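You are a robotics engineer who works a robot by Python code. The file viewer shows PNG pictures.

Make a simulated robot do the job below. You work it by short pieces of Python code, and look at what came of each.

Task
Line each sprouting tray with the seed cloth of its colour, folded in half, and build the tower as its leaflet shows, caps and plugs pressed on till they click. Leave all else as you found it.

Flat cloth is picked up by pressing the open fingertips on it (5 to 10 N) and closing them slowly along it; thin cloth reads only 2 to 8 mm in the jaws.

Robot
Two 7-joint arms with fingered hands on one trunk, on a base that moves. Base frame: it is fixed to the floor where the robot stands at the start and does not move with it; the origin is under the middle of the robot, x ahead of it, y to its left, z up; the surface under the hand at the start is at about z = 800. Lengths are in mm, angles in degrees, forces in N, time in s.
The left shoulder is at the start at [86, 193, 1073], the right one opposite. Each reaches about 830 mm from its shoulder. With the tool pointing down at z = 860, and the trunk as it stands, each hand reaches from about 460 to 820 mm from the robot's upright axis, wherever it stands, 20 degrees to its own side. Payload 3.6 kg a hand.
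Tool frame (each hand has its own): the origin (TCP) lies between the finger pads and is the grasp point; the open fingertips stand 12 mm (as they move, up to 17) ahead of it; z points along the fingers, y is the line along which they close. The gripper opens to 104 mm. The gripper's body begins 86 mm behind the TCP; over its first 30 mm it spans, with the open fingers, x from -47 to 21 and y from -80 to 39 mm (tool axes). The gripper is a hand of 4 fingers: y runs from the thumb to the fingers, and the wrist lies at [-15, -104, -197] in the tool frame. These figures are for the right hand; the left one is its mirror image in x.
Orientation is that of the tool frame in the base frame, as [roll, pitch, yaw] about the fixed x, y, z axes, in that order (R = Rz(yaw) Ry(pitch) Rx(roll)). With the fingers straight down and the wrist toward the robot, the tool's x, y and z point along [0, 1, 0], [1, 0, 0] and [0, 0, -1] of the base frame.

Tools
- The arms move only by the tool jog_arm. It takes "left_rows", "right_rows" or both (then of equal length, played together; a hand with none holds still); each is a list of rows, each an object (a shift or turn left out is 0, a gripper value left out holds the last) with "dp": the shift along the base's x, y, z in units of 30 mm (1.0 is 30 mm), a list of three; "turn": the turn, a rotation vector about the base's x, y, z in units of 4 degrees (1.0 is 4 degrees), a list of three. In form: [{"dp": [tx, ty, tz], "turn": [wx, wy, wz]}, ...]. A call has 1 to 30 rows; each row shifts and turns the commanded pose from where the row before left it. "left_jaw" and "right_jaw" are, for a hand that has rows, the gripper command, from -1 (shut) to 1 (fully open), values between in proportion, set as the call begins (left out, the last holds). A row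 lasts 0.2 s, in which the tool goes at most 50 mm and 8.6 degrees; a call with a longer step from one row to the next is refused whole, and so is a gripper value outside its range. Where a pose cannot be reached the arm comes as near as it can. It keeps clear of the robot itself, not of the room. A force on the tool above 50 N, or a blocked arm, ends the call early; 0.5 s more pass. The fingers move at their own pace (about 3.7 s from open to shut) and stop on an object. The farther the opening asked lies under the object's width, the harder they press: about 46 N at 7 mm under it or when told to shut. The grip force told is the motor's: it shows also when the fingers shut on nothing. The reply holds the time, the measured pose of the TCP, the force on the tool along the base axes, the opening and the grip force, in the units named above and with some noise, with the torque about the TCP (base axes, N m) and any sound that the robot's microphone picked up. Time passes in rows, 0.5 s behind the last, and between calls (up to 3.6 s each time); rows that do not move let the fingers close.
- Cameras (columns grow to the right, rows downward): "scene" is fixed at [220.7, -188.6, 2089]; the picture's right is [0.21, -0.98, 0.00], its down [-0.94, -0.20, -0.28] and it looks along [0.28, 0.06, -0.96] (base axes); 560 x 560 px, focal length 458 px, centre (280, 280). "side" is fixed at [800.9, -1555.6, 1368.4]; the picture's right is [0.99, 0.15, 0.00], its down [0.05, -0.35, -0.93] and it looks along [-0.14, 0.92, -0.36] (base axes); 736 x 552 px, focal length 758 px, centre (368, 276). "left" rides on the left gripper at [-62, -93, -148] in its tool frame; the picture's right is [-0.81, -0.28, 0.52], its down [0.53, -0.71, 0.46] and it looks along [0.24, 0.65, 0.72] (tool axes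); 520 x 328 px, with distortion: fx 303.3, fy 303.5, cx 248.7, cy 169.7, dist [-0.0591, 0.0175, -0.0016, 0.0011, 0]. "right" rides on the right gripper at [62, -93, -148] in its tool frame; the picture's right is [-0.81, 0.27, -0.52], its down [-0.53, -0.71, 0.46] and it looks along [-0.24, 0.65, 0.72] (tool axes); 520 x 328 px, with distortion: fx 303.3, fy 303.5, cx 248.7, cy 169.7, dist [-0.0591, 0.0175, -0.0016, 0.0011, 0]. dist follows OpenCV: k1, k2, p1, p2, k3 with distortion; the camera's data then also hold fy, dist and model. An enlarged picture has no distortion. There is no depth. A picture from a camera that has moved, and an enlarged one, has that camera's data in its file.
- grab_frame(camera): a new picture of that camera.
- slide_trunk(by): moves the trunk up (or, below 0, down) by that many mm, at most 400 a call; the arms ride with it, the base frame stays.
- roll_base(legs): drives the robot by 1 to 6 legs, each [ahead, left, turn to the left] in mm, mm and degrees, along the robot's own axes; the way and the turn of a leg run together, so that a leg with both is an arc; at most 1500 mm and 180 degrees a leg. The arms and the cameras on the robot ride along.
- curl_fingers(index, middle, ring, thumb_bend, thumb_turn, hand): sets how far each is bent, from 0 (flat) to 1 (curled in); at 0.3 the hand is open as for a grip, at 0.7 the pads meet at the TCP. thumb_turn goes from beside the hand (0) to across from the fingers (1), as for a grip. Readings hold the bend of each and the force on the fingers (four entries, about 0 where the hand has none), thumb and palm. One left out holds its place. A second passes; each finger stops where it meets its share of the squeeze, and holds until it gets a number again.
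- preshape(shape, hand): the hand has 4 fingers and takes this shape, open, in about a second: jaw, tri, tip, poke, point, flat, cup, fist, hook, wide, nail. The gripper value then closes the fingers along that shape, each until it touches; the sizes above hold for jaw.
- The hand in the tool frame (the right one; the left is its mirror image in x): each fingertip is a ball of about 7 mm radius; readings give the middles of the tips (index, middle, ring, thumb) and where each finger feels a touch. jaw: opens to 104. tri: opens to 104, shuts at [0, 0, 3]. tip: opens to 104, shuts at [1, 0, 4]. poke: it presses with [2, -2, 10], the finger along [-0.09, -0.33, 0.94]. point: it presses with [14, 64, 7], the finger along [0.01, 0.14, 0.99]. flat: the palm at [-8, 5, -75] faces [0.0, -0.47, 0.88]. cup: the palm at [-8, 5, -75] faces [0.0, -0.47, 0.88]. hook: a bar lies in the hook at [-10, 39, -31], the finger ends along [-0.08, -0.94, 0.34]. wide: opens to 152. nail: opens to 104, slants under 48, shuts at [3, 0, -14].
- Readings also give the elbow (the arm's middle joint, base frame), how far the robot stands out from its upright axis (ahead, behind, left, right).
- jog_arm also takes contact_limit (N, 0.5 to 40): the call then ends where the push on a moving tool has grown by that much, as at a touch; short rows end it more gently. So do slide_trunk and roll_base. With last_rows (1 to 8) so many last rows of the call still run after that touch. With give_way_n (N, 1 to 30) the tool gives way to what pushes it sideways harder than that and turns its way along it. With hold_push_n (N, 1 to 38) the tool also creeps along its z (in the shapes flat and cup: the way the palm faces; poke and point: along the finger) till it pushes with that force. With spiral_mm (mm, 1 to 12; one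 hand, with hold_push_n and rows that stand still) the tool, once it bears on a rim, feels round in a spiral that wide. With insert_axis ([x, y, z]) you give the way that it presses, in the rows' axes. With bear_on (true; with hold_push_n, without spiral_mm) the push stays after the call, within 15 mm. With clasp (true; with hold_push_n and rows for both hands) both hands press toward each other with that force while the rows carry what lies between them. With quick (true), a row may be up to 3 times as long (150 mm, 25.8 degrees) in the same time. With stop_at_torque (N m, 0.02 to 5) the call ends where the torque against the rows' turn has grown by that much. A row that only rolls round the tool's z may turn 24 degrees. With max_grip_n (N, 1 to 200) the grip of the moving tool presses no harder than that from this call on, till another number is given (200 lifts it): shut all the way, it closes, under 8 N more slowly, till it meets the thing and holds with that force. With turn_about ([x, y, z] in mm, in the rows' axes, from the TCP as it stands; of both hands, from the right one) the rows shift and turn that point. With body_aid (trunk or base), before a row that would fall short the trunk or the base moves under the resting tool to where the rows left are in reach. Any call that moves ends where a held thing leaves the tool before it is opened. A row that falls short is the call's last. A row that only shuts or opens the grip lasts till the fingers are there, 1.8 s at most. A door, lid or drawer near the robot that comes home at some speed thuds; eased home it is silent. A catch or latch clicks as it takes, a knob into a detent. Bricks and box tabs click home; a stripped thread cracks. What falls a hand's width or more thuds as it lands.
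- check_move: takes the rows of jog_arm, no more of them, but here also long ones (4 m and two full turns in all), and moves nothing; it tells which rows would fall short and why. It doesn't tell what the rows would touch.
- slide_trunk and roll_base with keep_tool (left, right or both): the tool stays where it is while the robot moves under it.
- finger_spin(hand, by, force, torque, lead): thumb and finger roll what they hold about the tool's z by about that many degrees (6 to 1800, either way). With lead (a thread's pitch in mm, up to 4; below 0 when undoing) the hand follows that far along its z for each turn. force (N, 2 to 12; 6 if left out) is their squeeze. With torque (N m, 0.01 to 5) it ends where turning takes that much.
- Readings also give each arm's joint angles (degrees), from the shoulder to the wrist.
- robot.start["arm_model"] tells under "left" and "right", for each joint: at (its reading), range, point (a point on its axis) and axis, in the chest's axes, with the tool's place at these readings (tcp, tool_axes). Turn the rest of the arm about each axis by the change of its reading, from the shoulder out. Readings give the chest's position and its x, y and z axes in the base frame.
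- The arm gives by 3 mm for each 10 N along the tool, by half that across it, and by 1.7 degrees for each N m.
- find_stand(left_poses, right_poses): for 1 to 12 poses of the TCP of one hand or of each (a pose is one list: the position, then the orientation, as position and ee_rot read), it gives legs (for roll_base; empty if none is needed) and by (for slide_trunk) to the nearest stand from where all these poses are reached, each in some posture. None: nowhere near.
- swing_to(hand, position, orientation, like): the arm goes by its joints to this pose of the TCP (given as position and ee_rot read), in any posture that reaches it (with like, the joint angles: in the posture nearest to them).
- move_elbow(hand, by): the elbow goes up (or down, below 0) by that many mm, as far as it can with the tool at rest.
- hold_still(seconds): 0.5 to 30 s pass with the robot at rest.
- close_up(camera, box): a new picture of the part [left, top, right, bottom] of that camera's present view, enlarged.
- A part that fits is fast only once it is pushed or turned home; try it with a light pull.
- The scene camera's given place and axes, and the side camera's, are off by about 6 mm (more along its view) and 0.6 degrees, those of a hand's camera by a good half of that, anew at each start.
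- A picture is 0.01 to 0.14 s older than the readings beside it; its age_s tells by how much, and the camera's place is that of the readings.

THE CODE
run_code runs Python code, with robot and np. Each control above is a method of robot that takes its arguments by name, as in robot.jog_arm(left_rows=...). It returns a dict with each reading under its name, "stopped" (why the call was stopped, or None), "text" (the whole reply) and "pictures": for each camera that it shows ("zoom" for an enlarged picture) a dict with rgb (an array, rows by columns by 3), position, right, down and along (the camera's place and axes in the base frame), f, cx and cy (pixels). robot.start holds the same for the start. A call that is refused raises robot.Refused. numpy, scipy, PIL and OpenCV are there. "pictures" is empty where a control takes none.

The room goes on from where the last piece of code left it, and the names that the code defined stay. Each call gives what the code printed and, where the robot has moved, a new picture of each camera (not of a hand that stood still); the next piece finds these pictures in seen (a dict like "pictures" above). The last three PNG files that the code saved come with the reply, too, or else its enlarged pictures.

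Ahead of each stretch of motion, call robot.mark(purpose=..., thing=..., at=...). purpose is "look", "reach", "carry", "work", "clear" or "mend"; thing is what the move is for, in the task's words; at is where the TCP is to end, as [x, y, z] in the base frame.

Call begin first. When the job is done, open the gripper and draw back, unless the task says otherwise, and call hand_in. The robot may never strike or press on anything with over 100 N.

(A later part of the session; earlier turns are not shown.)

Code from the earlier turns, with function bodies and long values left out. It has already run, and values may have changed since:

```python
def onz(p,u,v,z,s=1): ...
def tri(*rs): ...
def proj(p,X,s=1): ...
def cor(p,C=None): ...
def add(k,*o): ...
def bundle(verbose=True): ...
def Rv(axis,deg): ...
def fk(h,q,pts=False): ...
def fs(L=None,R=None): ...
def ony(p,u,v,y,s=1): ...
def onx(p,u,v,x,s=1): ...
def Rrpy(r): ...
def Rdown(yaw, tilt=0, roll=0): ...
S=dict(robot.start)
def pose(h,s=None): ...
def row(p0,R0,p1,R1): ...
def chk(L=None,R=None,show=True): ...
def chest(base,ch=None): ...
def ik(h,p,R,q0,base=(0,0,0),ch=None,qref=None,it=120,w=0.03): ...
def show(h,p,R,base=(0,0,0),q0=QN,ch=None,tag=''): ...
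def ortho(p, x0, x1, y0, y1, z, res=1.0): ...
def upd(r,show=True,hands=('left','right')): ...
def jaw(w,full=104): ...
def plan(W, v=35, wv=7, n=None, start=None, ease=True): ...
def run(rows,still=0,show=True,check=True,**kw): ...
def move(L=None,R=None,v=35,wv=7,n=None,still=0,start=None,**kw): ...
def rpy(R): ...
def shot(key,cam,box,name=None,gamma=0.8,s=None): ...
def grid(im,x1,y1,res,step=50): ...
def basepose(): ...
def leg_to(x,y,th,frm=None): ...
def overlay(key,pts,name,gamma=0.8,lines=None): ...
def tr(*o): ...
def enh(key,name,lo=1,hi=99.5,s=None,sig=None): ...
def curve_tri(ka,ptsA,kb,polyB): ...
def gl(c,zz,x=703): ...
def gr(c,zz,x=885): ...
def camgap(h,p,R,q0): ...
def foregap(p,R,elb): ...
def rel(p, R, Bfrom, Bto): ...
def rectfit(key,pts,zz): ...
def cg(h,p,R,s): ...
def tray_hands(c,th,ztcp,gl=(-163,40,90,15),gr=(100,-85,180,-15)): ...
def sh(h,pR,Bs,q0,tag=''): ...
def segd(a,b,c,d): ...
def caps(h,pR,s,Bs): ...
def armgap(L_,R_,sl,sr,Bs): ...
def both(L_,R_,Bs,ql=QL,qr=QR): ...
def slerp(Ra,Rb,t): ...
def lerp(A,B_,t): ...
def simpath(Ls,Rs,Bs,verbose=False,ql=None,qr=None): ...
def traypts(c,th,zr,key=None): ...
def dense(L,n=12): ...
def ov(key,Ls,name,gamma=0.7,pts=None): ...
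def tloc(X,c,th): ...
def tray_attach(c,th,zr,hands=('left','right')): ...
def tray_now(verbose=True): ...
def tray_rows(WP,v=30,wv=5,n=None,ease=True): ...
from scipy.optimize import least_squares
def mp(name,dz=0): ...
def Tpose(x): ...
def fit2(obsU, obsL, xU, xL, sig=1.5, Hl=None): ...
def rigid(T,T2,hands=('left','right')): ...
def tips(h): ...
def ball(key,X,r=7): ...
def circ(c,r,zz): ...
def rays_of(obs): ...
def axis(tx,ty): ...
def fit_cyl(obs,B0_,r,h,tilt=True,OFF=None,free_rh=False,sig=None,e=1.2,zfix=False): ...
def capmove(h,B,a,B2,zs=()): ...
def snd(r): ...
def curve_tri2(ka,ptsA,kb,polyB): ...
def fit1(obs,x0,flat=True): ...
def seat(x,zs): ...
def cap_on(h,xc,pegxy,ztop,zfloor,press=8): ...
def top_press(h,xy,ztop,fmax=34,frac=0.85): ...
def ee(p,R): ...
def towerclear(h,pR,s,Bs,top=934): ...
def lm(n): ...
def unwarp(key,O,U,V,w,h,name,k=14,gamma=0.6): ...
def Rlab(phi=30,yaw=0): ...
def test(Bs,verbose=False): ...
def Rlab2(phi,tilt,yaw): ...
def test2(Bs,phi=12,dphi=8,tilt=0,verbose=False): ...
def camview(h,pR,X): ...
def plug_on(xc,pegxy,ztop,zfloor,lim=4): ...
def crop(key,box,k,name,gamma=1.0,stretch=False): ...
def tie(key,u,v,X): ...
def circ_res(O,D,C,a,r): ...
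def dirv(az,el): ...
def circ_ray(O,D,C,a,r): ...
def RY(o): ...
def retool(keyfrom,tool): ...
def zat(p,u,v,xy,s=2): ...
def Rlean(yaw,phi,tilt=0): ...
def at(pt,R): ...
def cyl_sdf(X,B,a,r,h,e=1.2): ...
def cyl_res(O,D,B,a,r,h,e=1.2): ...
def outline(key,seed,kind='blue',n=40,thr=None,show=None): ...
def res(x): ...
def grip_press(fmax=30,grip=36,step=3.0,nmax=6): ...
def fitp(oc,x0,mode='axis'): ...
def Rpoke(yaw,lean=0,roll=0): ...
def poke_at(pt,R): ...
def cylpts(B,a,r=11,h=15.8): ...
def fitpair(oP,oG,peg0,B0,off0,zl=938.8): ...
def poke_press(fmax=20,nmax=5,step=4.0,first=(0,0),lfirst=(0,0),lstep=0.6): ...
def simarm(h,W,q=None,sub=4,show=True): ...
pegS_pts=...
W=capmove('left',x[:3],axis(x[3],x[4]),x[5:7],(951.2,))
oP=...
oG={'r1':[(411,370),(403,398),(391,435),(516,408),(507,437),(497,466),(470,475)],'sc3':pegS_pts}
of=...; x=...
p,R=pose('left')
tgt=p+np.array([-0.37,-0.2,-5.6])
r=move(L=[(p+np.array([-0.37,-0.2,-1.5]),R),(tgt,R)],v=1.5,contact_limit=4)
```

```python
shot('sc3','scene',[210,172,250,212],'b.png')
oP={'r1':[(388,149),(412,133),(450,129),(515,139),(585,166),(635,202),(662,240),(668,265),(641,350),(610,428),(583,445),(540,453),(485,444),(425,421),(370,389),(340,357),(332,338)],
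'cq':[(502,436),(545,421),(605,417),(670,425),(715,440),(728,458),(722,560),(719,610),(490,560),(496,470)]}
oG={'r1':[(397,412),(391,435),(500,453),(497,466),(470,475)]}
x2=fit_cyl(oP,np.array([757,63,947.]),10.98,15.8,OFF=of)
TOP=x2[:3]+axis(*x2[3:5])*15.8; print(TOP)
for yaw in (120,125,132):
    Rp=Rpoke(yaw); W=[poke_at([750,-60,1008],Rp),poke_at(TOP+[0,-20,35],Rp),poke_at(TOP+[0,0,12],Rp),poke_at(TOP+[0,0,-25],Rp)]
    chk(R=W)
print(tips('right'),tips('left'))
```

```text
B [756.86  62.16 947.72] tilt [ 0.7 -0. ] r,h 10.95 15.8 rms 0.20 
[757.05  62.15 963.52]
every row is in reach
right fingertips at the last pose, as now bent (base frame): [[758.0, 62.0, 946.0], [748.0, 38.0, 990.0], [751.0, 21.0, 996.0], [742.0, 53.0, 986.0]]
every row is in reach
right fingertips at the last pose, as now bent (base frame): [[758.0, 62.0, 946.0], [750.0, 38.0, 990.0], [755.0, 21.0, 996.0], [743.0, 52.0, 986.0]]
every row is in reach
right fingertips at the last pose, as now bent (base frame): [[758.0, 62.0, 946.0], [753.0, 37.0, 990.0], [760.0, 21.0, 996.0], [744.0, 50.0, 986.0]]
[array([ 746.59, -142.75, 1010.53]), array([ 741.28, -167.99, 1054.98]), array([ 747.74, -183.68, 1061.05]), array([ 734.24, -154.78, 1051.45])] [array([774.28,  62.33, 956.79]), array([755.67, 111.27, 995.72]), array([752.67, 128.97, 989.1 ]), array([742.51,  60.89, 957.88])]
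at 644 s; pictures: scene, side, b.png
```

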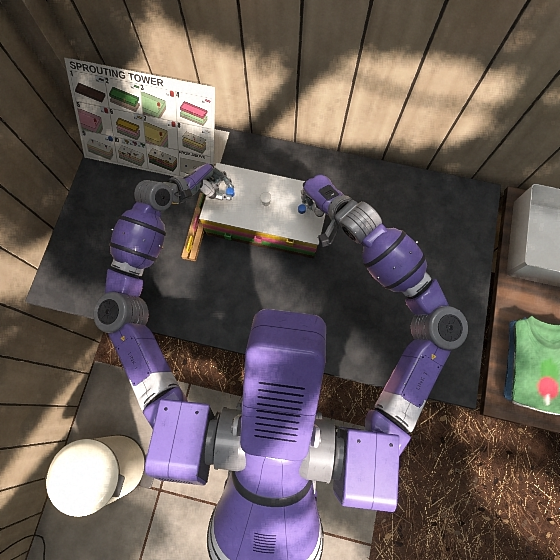

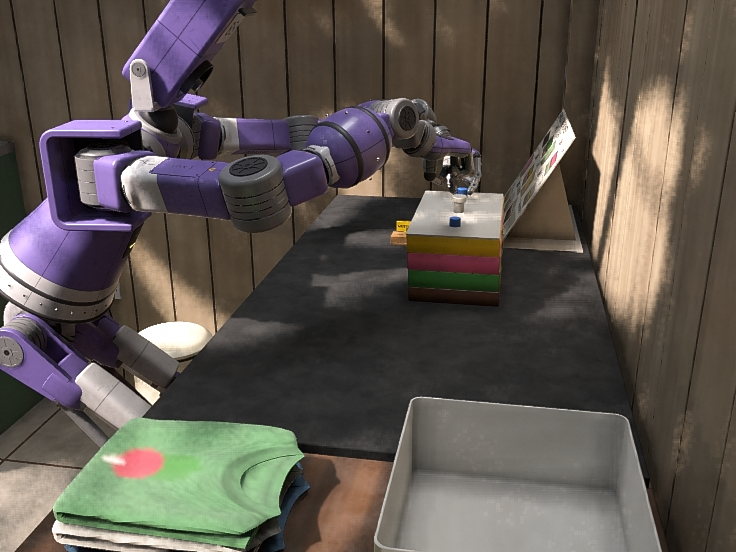

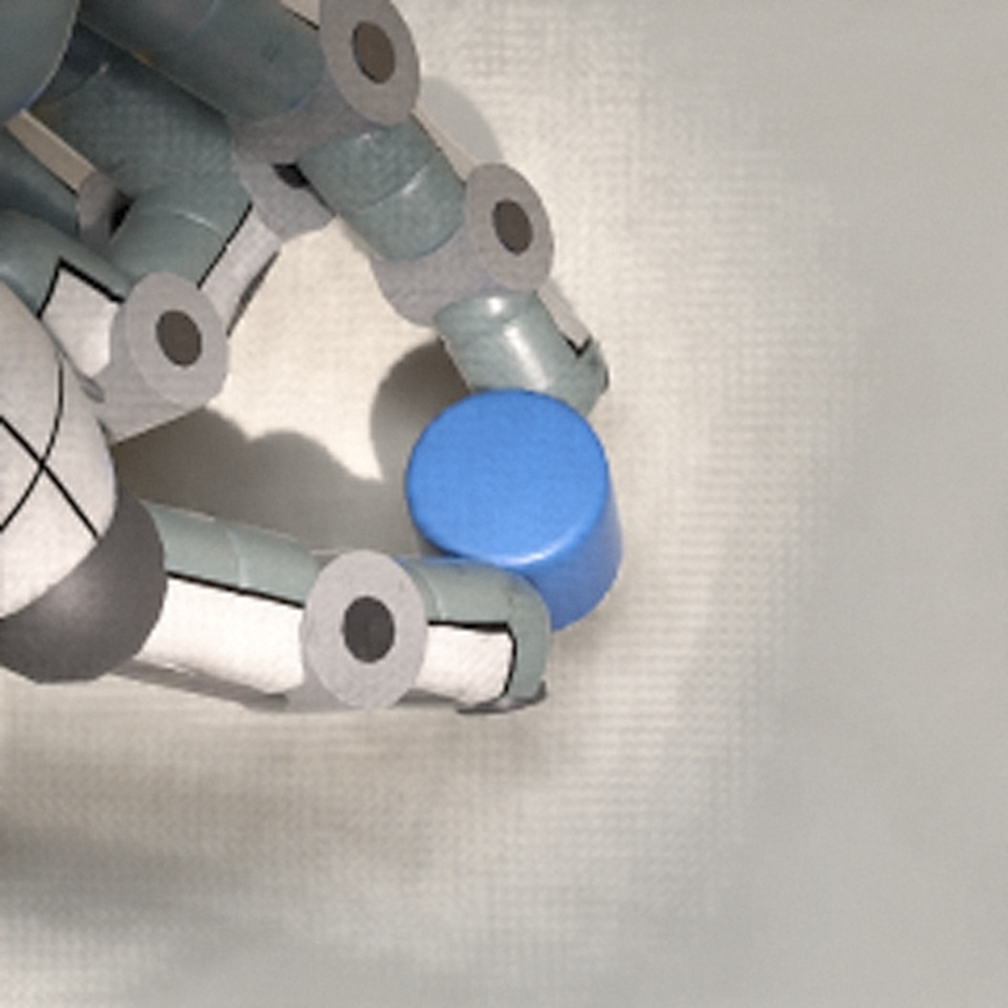

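```python
Rp=Rpoke(130)
W=[poke_at([752,-40,1003],Rp),poke_at(TOP+[0,-30,30],Rp),poke_at(TOP+[0,-8,17],Rp),poke_at(TOP+[0.5,0,10],Rp)]
robot.mark(purpose='reach',thing='second blue plug',at=W[-1][0].round(1).tolist())
r=move(R=W,v=22,still=1); snd(r)
shot('cq','side',[440,170,480,205],'a.png')
shot('l2','left',[215,175,320,265],'b.png')
shot('r1','right',[215,190,320,280],'c.png')
```

```text
right [758.7  59.4 983.9] [160.9  -5.2 131.2] F [ 0.5 -1.1 -0.8] T [0.18, 0.0, 0.11] w 0.0 g 0.0 ff [0.1, 0.0, 0.1, 0.1, 0.0, 0.0] q [127, -5, -82, 47, 72, -43, 25] elb [477.0, -295.0, 1098.0]
t 646.4 base [73.0, -192.7, 5.4] chest [142.0, -188.8, 1088.3] stopped None
  >> left_touch [[-1.4, 11.0, 2.7], None, None, [-0.2, -11.2, 1.5]]
  >> right joints allow a turn about the tool's z of [40.0, -20.0]
  >> stops so far 2
[]
at 646 s; pictures: scene, right, side, a.png, b.png, c.png
```

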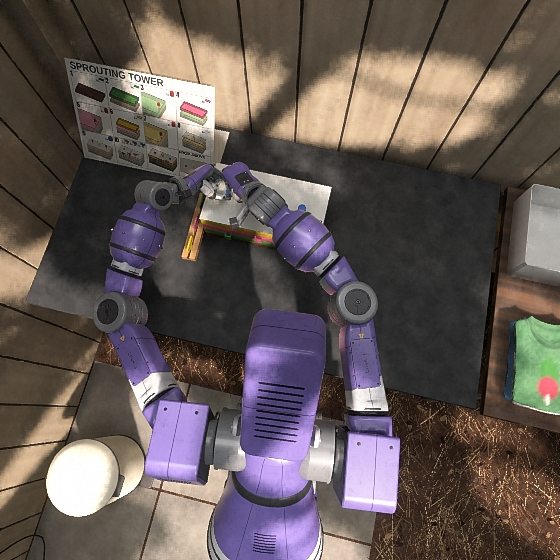

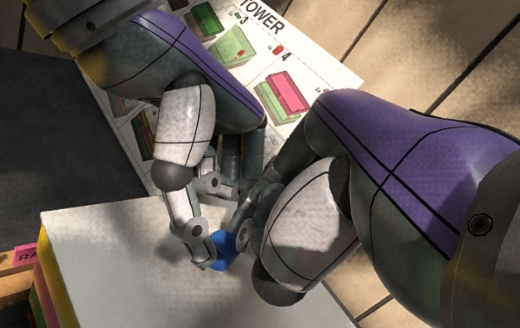

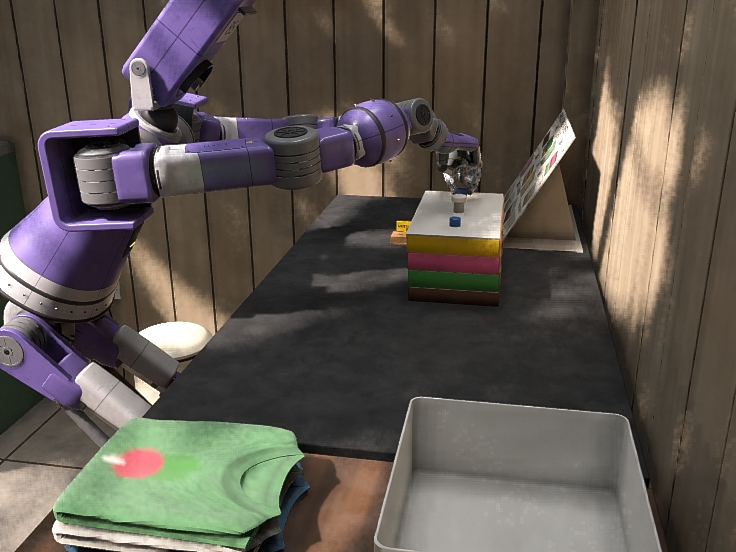

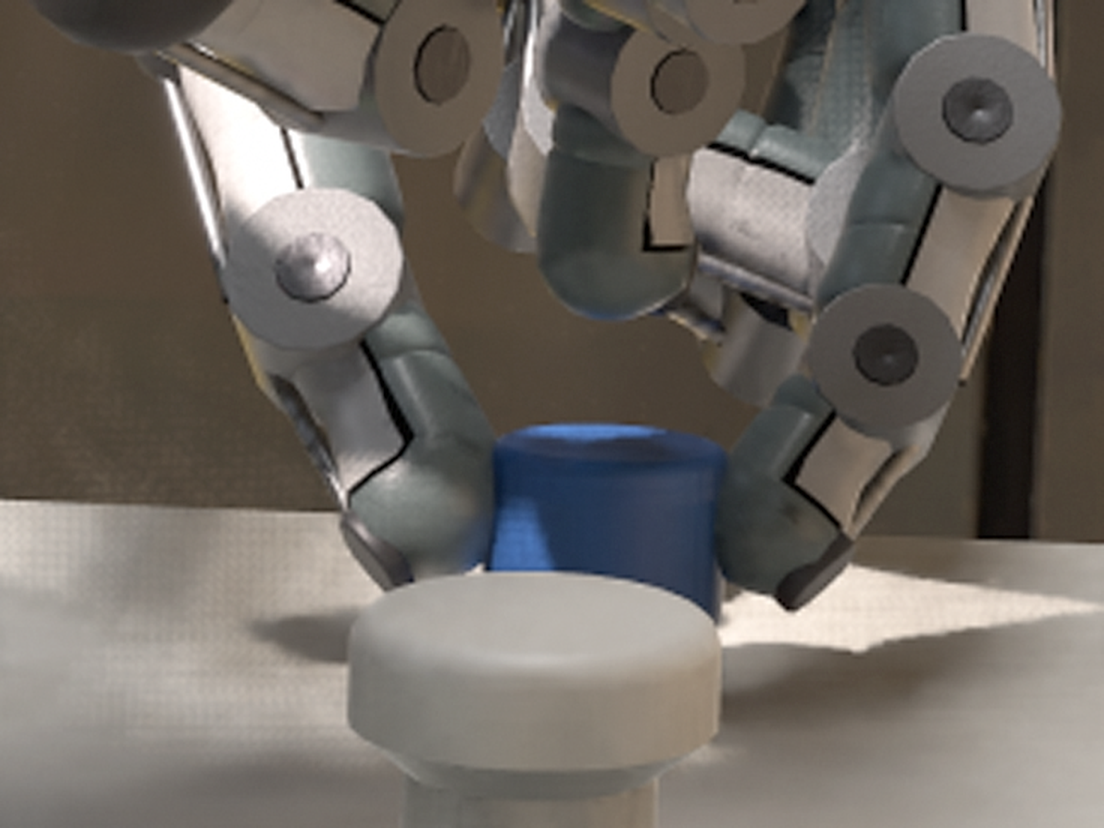

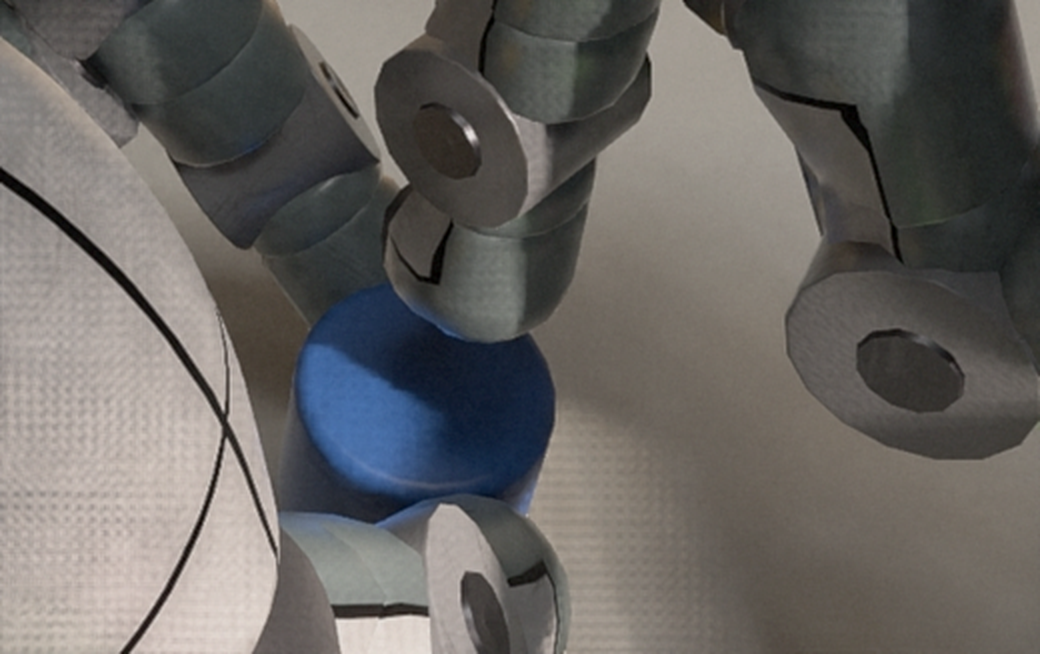

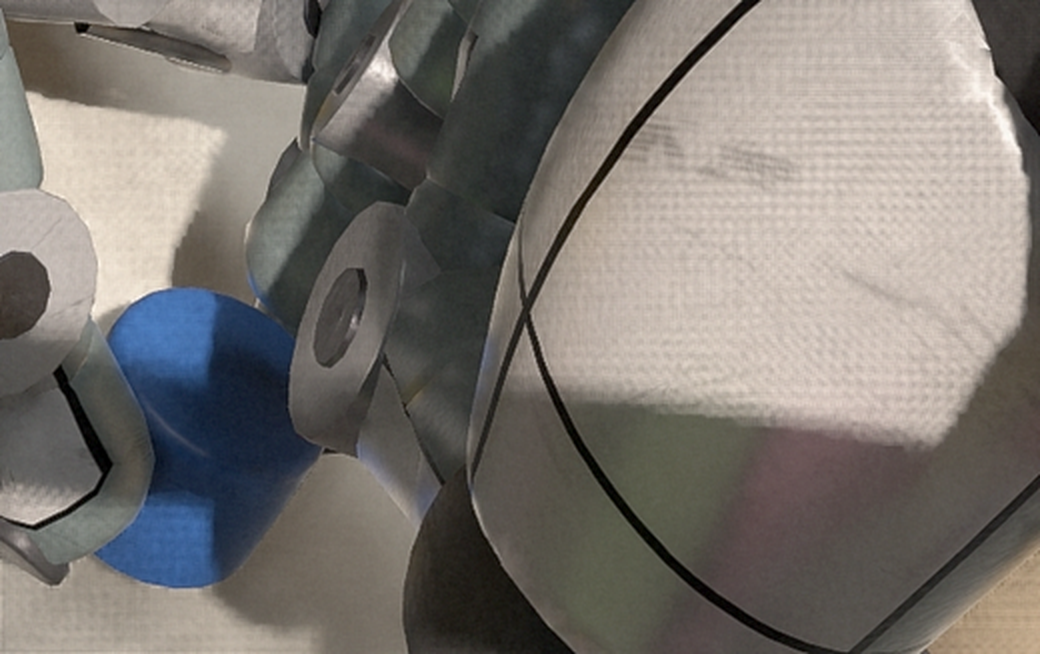

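```python
print(pose('left'),S['left_wrist_force'],S['left_width'],S['left_finger forces'])
crop('cq',(440,380,780,640),3,'a.png',0.6,True)
crop('l2',(240,240,600,560),3,'b.png',0.6,True)
crop('r1',(60,260,380,620),3,'c.png',0.6,True)
```

```text
(array([758.7,  64.8, 959.1]), array([[-0.03,  1.  ,  0.02],
       [ 0.72,  0.03, -0.69],
       [-0.69, -0.  , -0.72]])) [1.2, -0.2, 1.2] 19.8 [5.6, 0.0, 0.1, 0.1, 5.6, 0.0]
at 646 s; pictures: a.png, b.png, c.png
```

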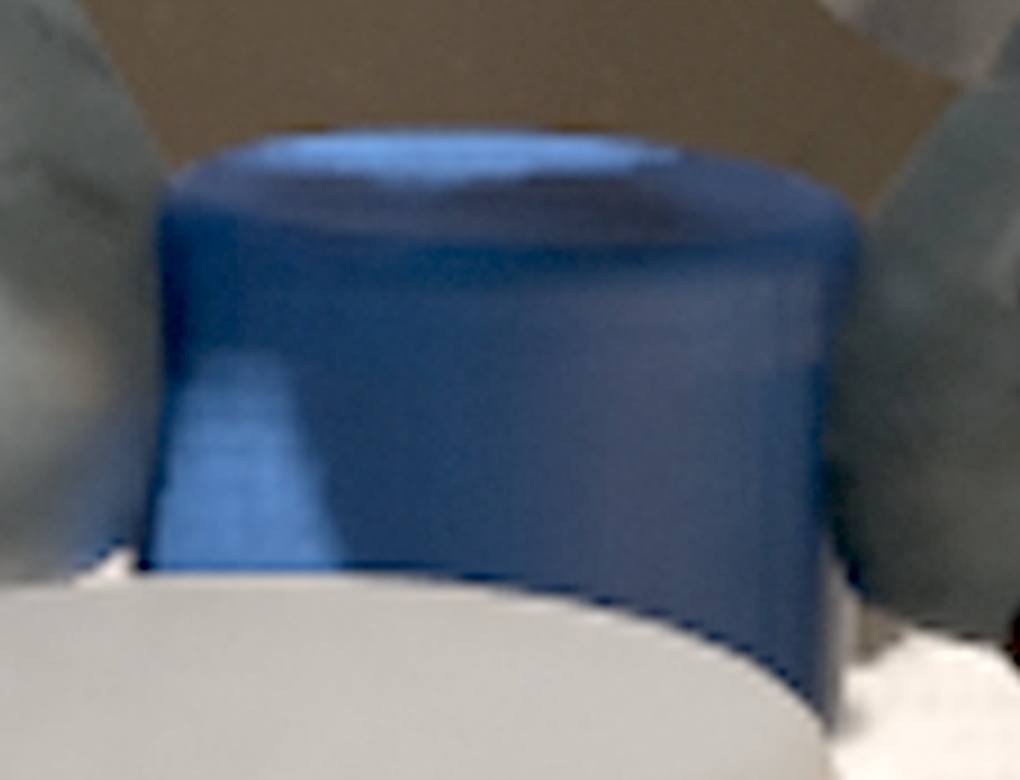

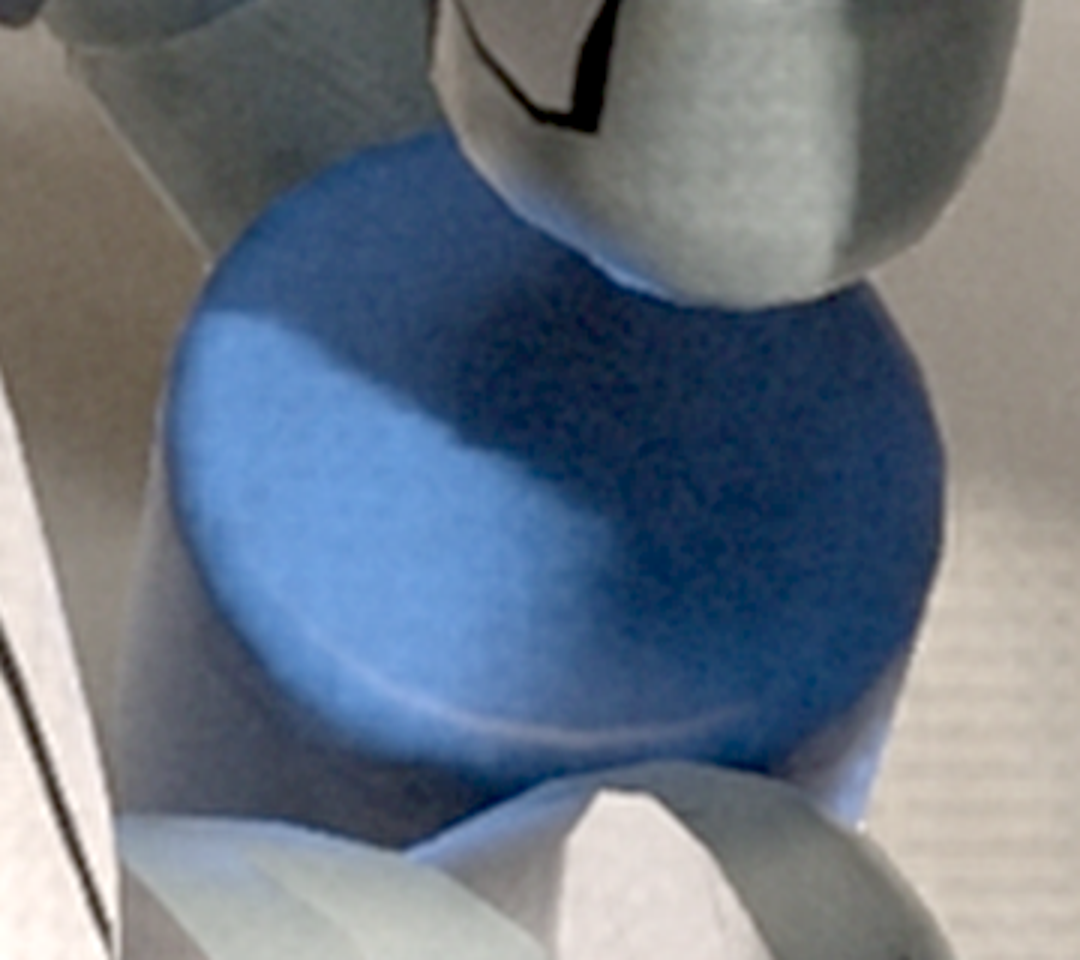

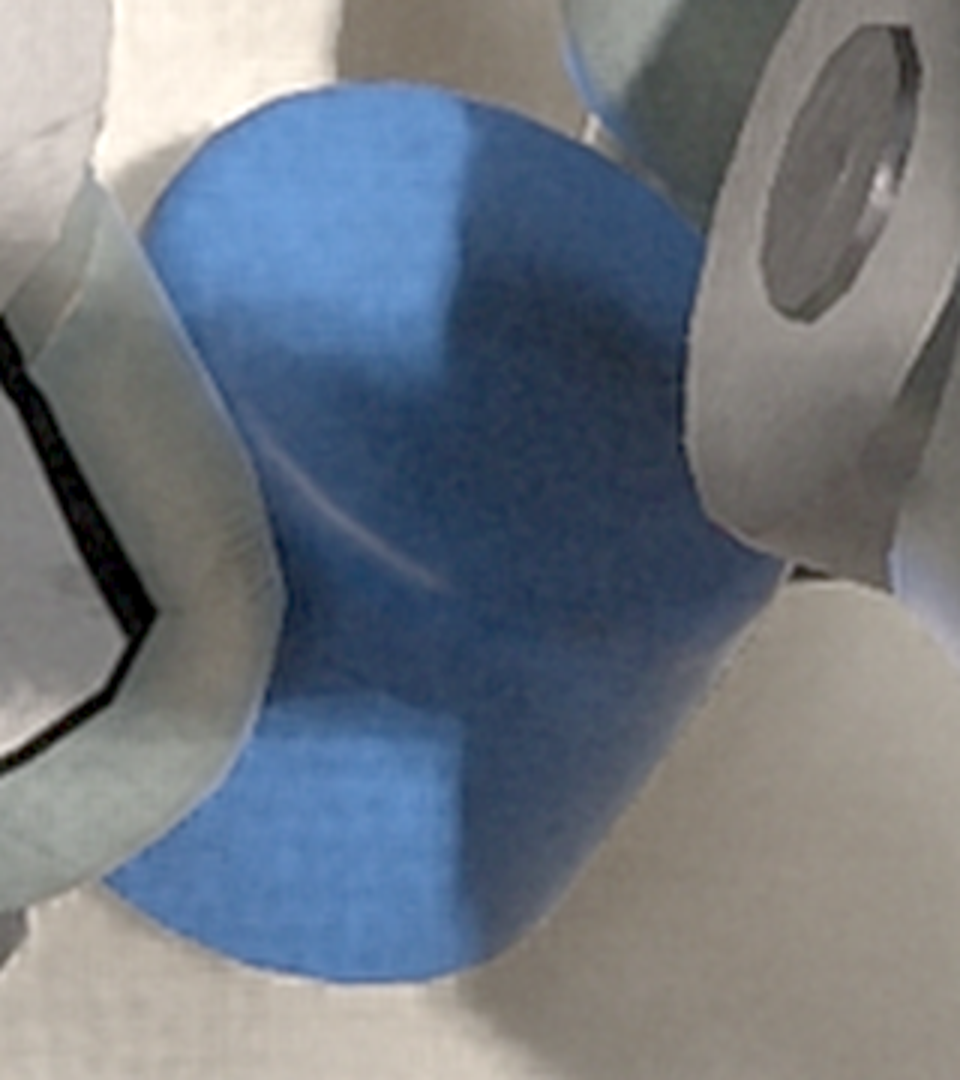

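```python
def cv(pts,x0,y0,k): return [(x0+u/k,y0+v/k) for u,v in pts]
oP={'cq':cv([(170,190),(250,145),(400,127),(560,130),(700,150),(820,190),(860,230),(835,560),(830,700),(140,560)],440,380,3),
'l2':cv([(430,130),(330,168),(250,225),(200,295),(168,400),(140,540),(115,720),(870,275),(920,370),(945,470),(938,560),(900,700),(865,820)],240,240,3),
'r1':cv([(145,235),(200,150),(280,97),(370,80),(480,97),(590,143),(690,220),(785,580),(680,735),(550,920),(470,968),(370,984),(240,965),(105,885)],60,260,3)}
x3=fit_cyl(oP,np.array([757,62.5,947.5]),10.98,15.8,sig=1.0,OFF={'cq':of['cq']})
o3=dict(zip(oP,x3[7:].reshape(-1,3))); o3['cq']=o3['cq']+of['cq']
TOP=x3[:3]+axis(*x3[3:5])*15.8; print('TOP',TOP)
oB={'cq':[(540,245),(552,285),(580,311),(615,320),(650,311),(682,290)],'l2':[(392,282),(412,308),(450,333),(490,342),(540,325),(565,292)]}
O,D,C=rays_of(oB); O=O+np.array([o3[k] for k in C])
def rb(x):
    w=x[:3]-O; return np.r_[np.linalg.norm(w-(w*D).sum(1)[:,None]*D,axis=1)-x[3],(x[3]-7)*0.3]
s=least_squares(rb,[757,62,980,7]); print(s.x,s.fun.round(2),tips('right')[0])
```

```text
B [756.44  62.61 946.9 ] tilt [1.  3.4] r,h 10.97 15.8 rms 0.15 {'cq': [-0.0, -0.3, -0.5], 'l2': [0.5, 0.5, 0.3], 'r1': [-0.5, -0.2, 0.2]}
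TOP [756.73  63.54 962.67]
[756.73  63.38 981.98   7.44] [-0.38 -0.19 -0.06 -0.02 -0.17  0.11  0.11 -0.03  0.    0.29  0.36  0.02  0.13] [758.45  62.05 981.13]
at 646 s; pictures: none, as the robot has not moved
```

```python
p,R=pose('right')
tgt=p+np.array([0.2,-0.9,-13.5])
robot.mark(purpose='work',thing='second blue plug: press on till it clicks',at=(tgt+[0,0,-8]).round(1).tolist())
r=move(R=[(p+np.array([0.2,-0.9,-8]),R),(tgt,R)],v=3,contact_limit=3); snd(r)
print(pose('left')[0],S['left_wrist_force'],S['left_width'],r.get('right_touch'))
shot('cq','side',[440,170,480,205],'a.png',0.6)
shot('l2','left',[215,195,300,265],'b.png',0.6)
```

```text
right [758.3  58.3 971.2] [160.9  -5.3 131.2] F [ 0.3 -1.3 -0.2] T [0.19, 0.01, 0.11] w 0.0 g 0.0 ff [0.7, 0.0, 0.0, 0.1, 0.1, 0.0] q [126, -5, -83, 48, 70, -42, 26] elb [478.0, -298.0, 1090.0]
t 648.6 base [73.0, -192.7, 5.4] chest [141.9, -188.9, 1088.2] stopped stopped in row 7 (right hand): the force on the tool changed by as much as was asked; the commanded pose now lies on the row's line, as far along as the tool got
  >> left_touch [[-1.6, 10.9, 2.9], None, None, [-0.2, -10.2, 1.0]]
  >> right_touch [[-0.5, 2.4, 10.1], None, None, None]
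  >> right joints allow a turn about the tool's z of [50.0, -20.0]
  >> stops so far 2
  >> stopped in row 7 (right hand) the force on the tool changed by as much as was asked; the commanded pose now lies on the row's line, as far along as the tool got
[]
[758.7  64.6 958.8] [1.3, 0.2, 0.4] 19.5 [[-0.5, 2.4, 10.1], None, None, None]
at 649 s; pictures: scene, right, side, a.png, b.png
```

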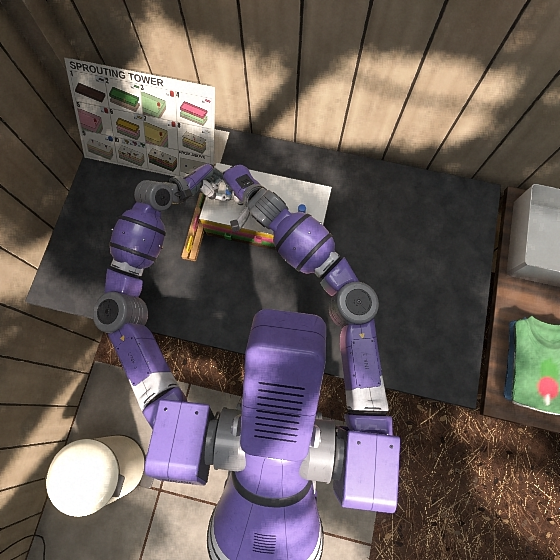

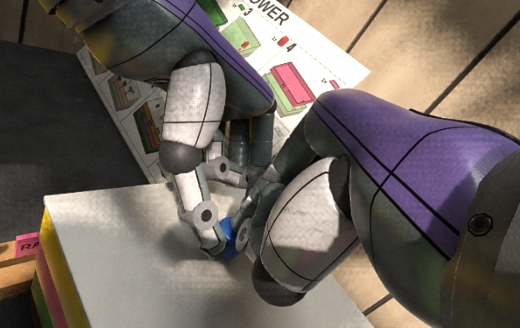

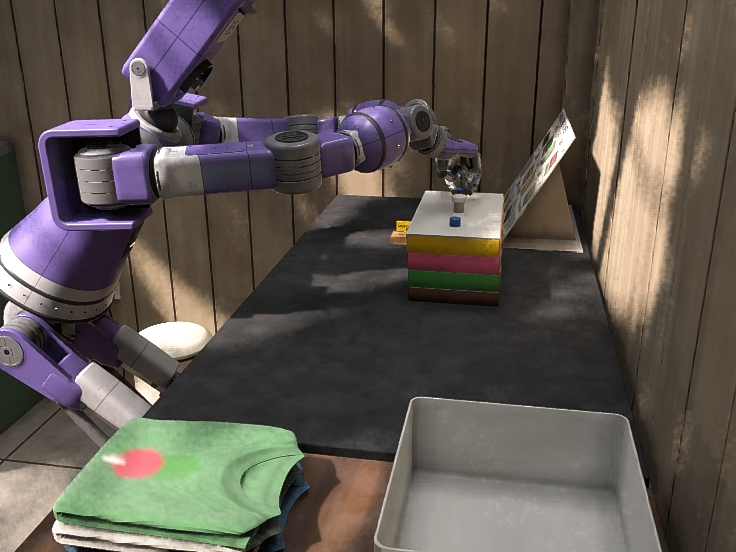

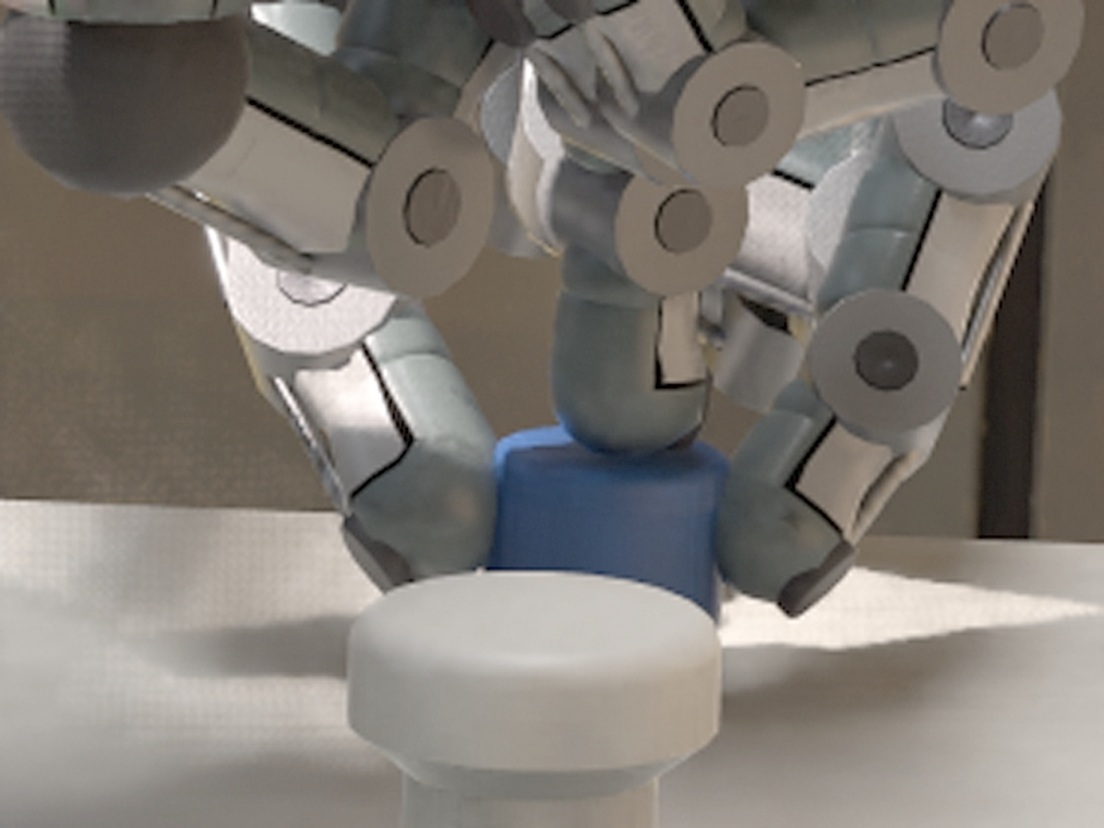

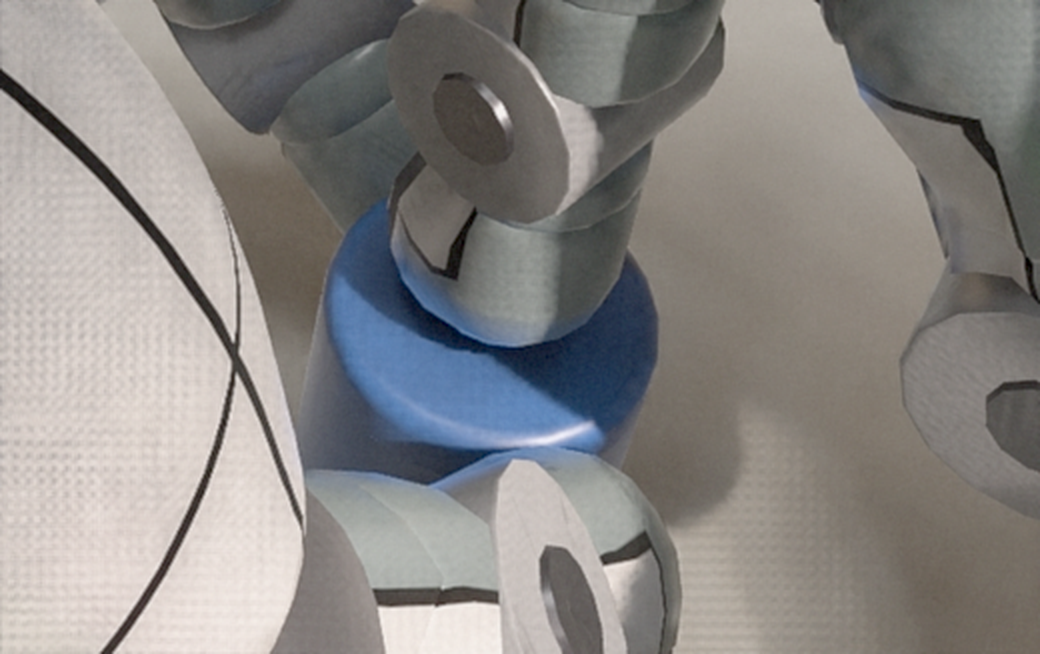

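```python
r=upd(robot.jog_arm(right_rows=[{'dp':[-2.3/30,-0.6/30,0]},{'dp':[0,0,-1.3/30]},{'dp':[0,0,-1.3/30]},{'dp':[0,0,-1.4/30]}],left_rows=[{'dp':[0,-0.4/30,0]},{'dp':[0,0,-0.4/30]},{'dp':[0,0,-0.4/30]},{'dp':[0,0,-0.3/30]}]),show=False)
print('R',pose('right')[0],S['right_wrist_force'],r.get('right_touch'),'| L',pose('left')[0],S['left_wrist_force'],S['left_width'],r['stopped']); snd(r)
shot('cq','side',[440,170,480,205],'a.png',0.6)
shot('l2','left',[215,195,300,265],'b.png',0.6)
```

```text
R [755.8  58.1 970.5] [0.3, -0.8, 5.9] [[2.5, 0.1, 10.3], None, None, None] | L [758.4  64.4 957.9] [1.9, 0.2, 0.2] 19.8 None
[]
at 650 s; pictures: scene, side, a.png, b.png
```

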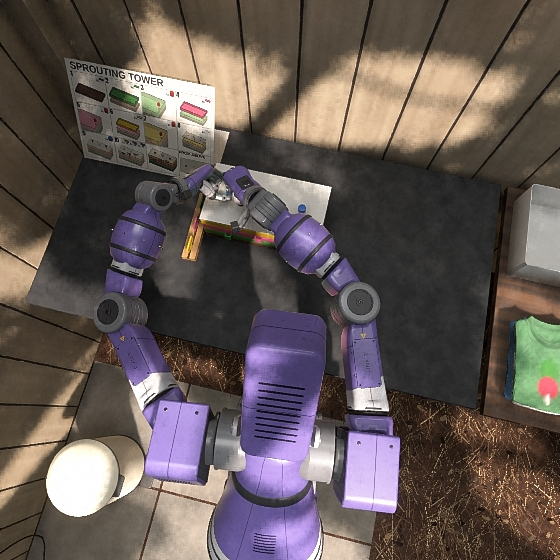

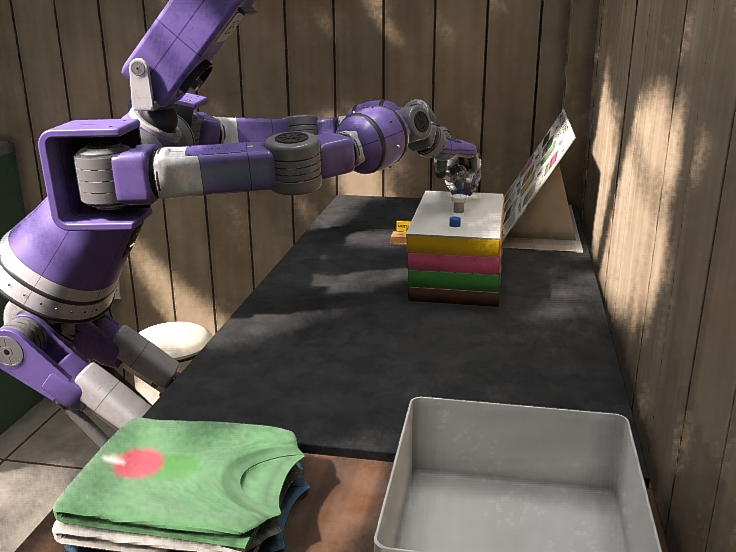

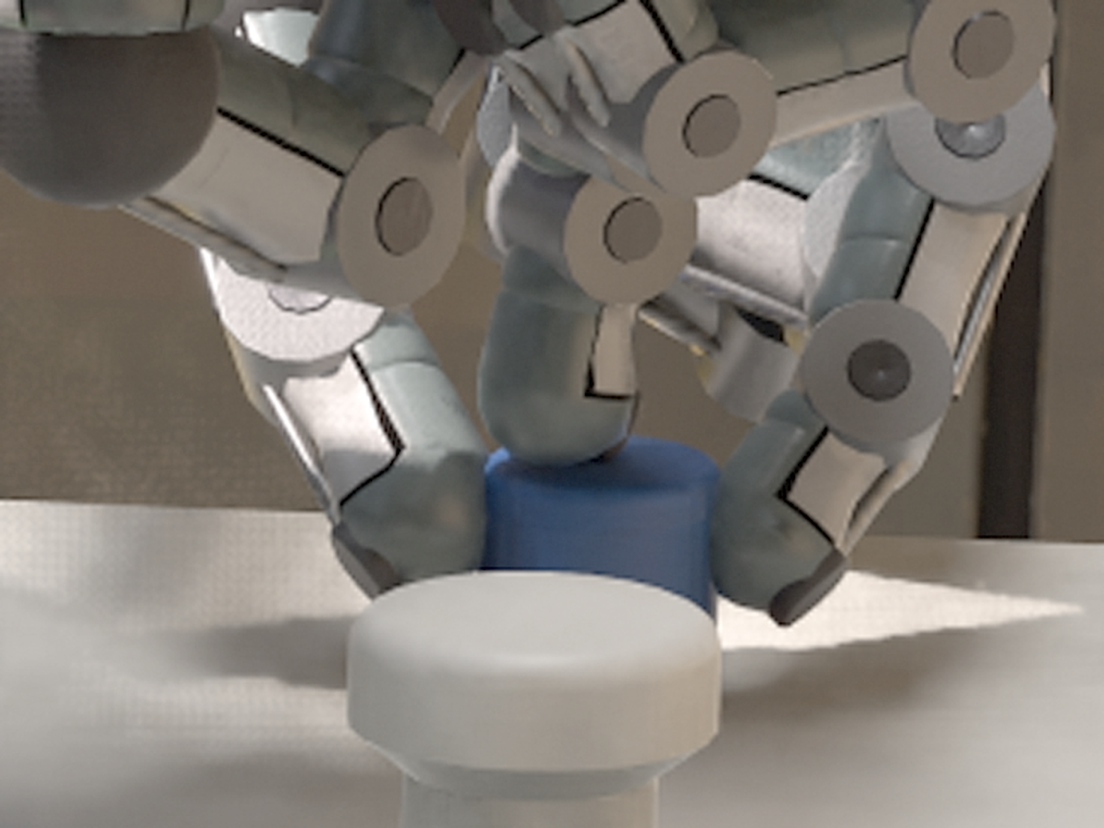

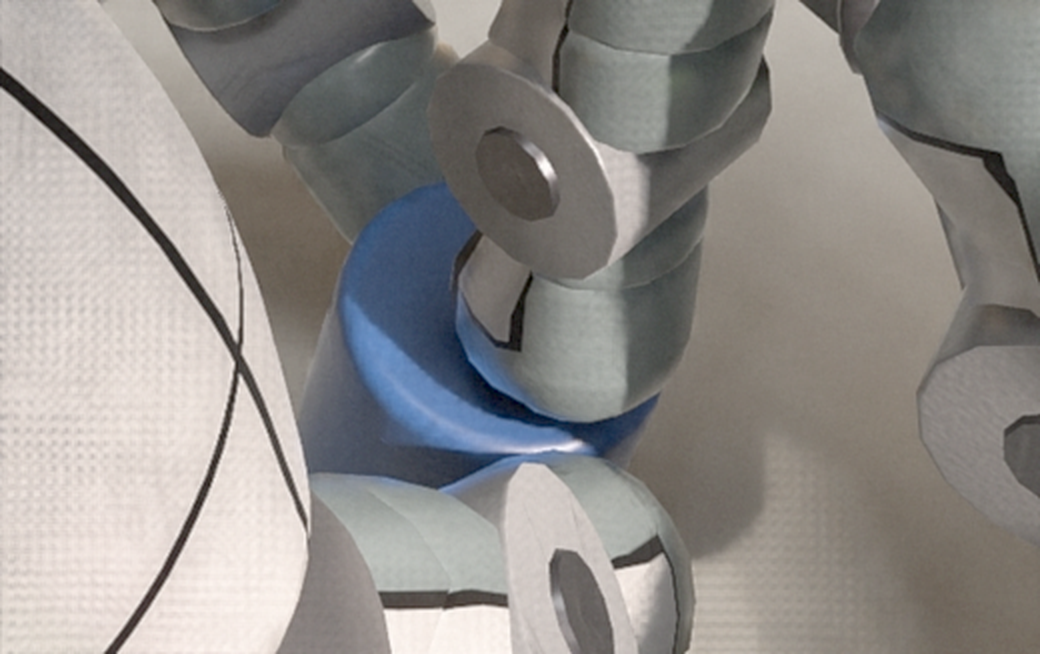

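```python
def ballfit(oB,o3,x0=[757,62,970,7]):
    O,D,C=rays_of(oB); O=O+np.array([o3[k] for k in C])
    def rb(x):
        w=x[:3]-O; return np.r_[np.linalg.norm(w-(w*D).sum(1)[:,None]*D,axis=1)-x[3],(x[3]-7.4)*1]
    s=least_squares(rb,x0); print('ball',s.x,s.fun.std().round(2),tips('right')[0]); return s.x
b=ballfit({'cq':[(477,390),(487,428),(515,456),(550,465),(590,459),(620,440)],'l2':[(465,360),(490,388),(545,413),(590,422),(640,410),(675,380),(686,340)]},o3)
oP={'cq':[(486,468),(497,450),(640,436),(685,442),(712,455),(721,475),(714,580),(713,605),(482,565)],
'l2':[(445,183),(405,194),(365,228),(345,265),(325,335),(303,410),(660,395),(645,440),(630,470)]}
x4=fit_cyl(oP,np.array([756.5,62.5,946.]),10.98,15.8,OFF=o3)
print(x4[:3]+axis(*x4[3:5])*15.8, S['right_bend'], pose('right'))
shot('r1','right',[185,205,275,285],'c.png',0.6)
```

```text
ball [751.9   60.88 968.79   7.54] 0.19 [753.41  60.69 968.35]
B [756.04  62.34 945.68] tilt [ 1.1 -1. ] r,h 10.97 15.8 rms 0.20 
[756.35  62.06 961.48] [0.72, 0.93, 0.95, 1.0, 1.0] (array([755.8,  58.1, 970.5]), array([[-0.66,  0.73,  0.19],
       [ 0.75,  0.6 ,  0.29],
       [ 0.09,  0.33, -0.94]]))
at 650 s; pictures: c.png
```

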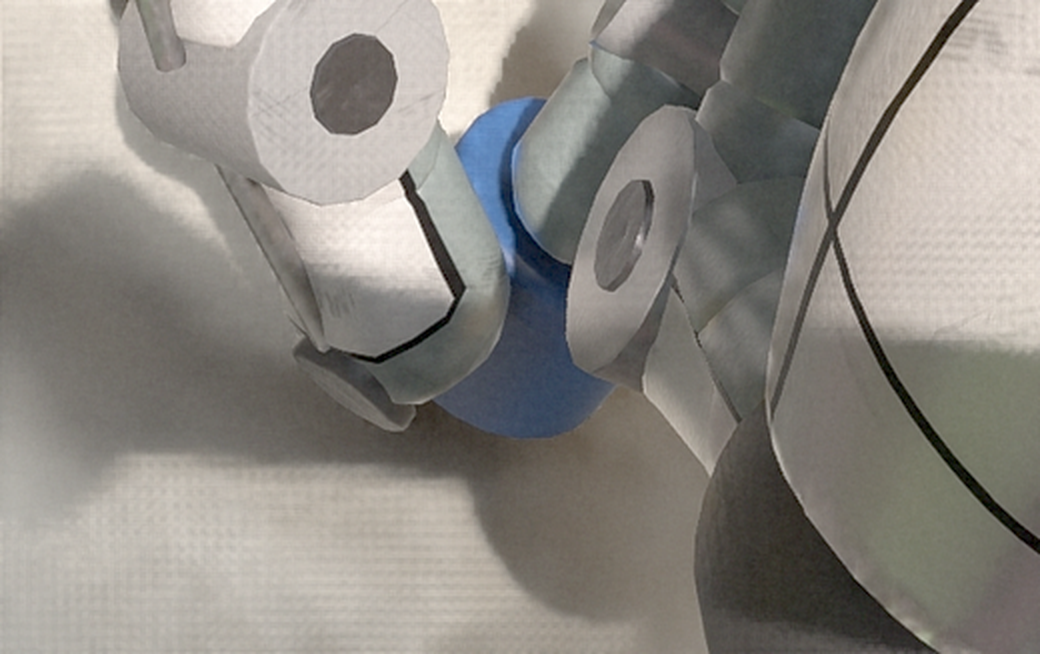

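```python
r=poke_press(fmax=12,nmax=2,step=3.5,first=(2.6,0.3),lfirst=(0.6,0.1))
print(tips('right')[0])
shot('cq','side',[440,170,480,205],'a.png',0.6)
shot('l2','left',[215,195,300,265],'b.png',0.6)
```

```text
R [758.2  59.1 969. ] [0.4, -0.6, 8.3] [[4.7, -5.4, 8.1], None, None, None] | L [758.3  63.7 957.3] [-0.4, -0.7, -0.5] 19.5 None
[]
R [757.9  58.9 968. ] [-0.1, -0.7, 10.7] [[5.5, -3.9, 8.4], None, None, None] | L [758.4  64.1 956.6] [0.6, 0.6, -0.9] 17.4 None
[]
[751.91  57.38 966.16]
at 653 s; pictures: scene, side, a.png, b.png
```

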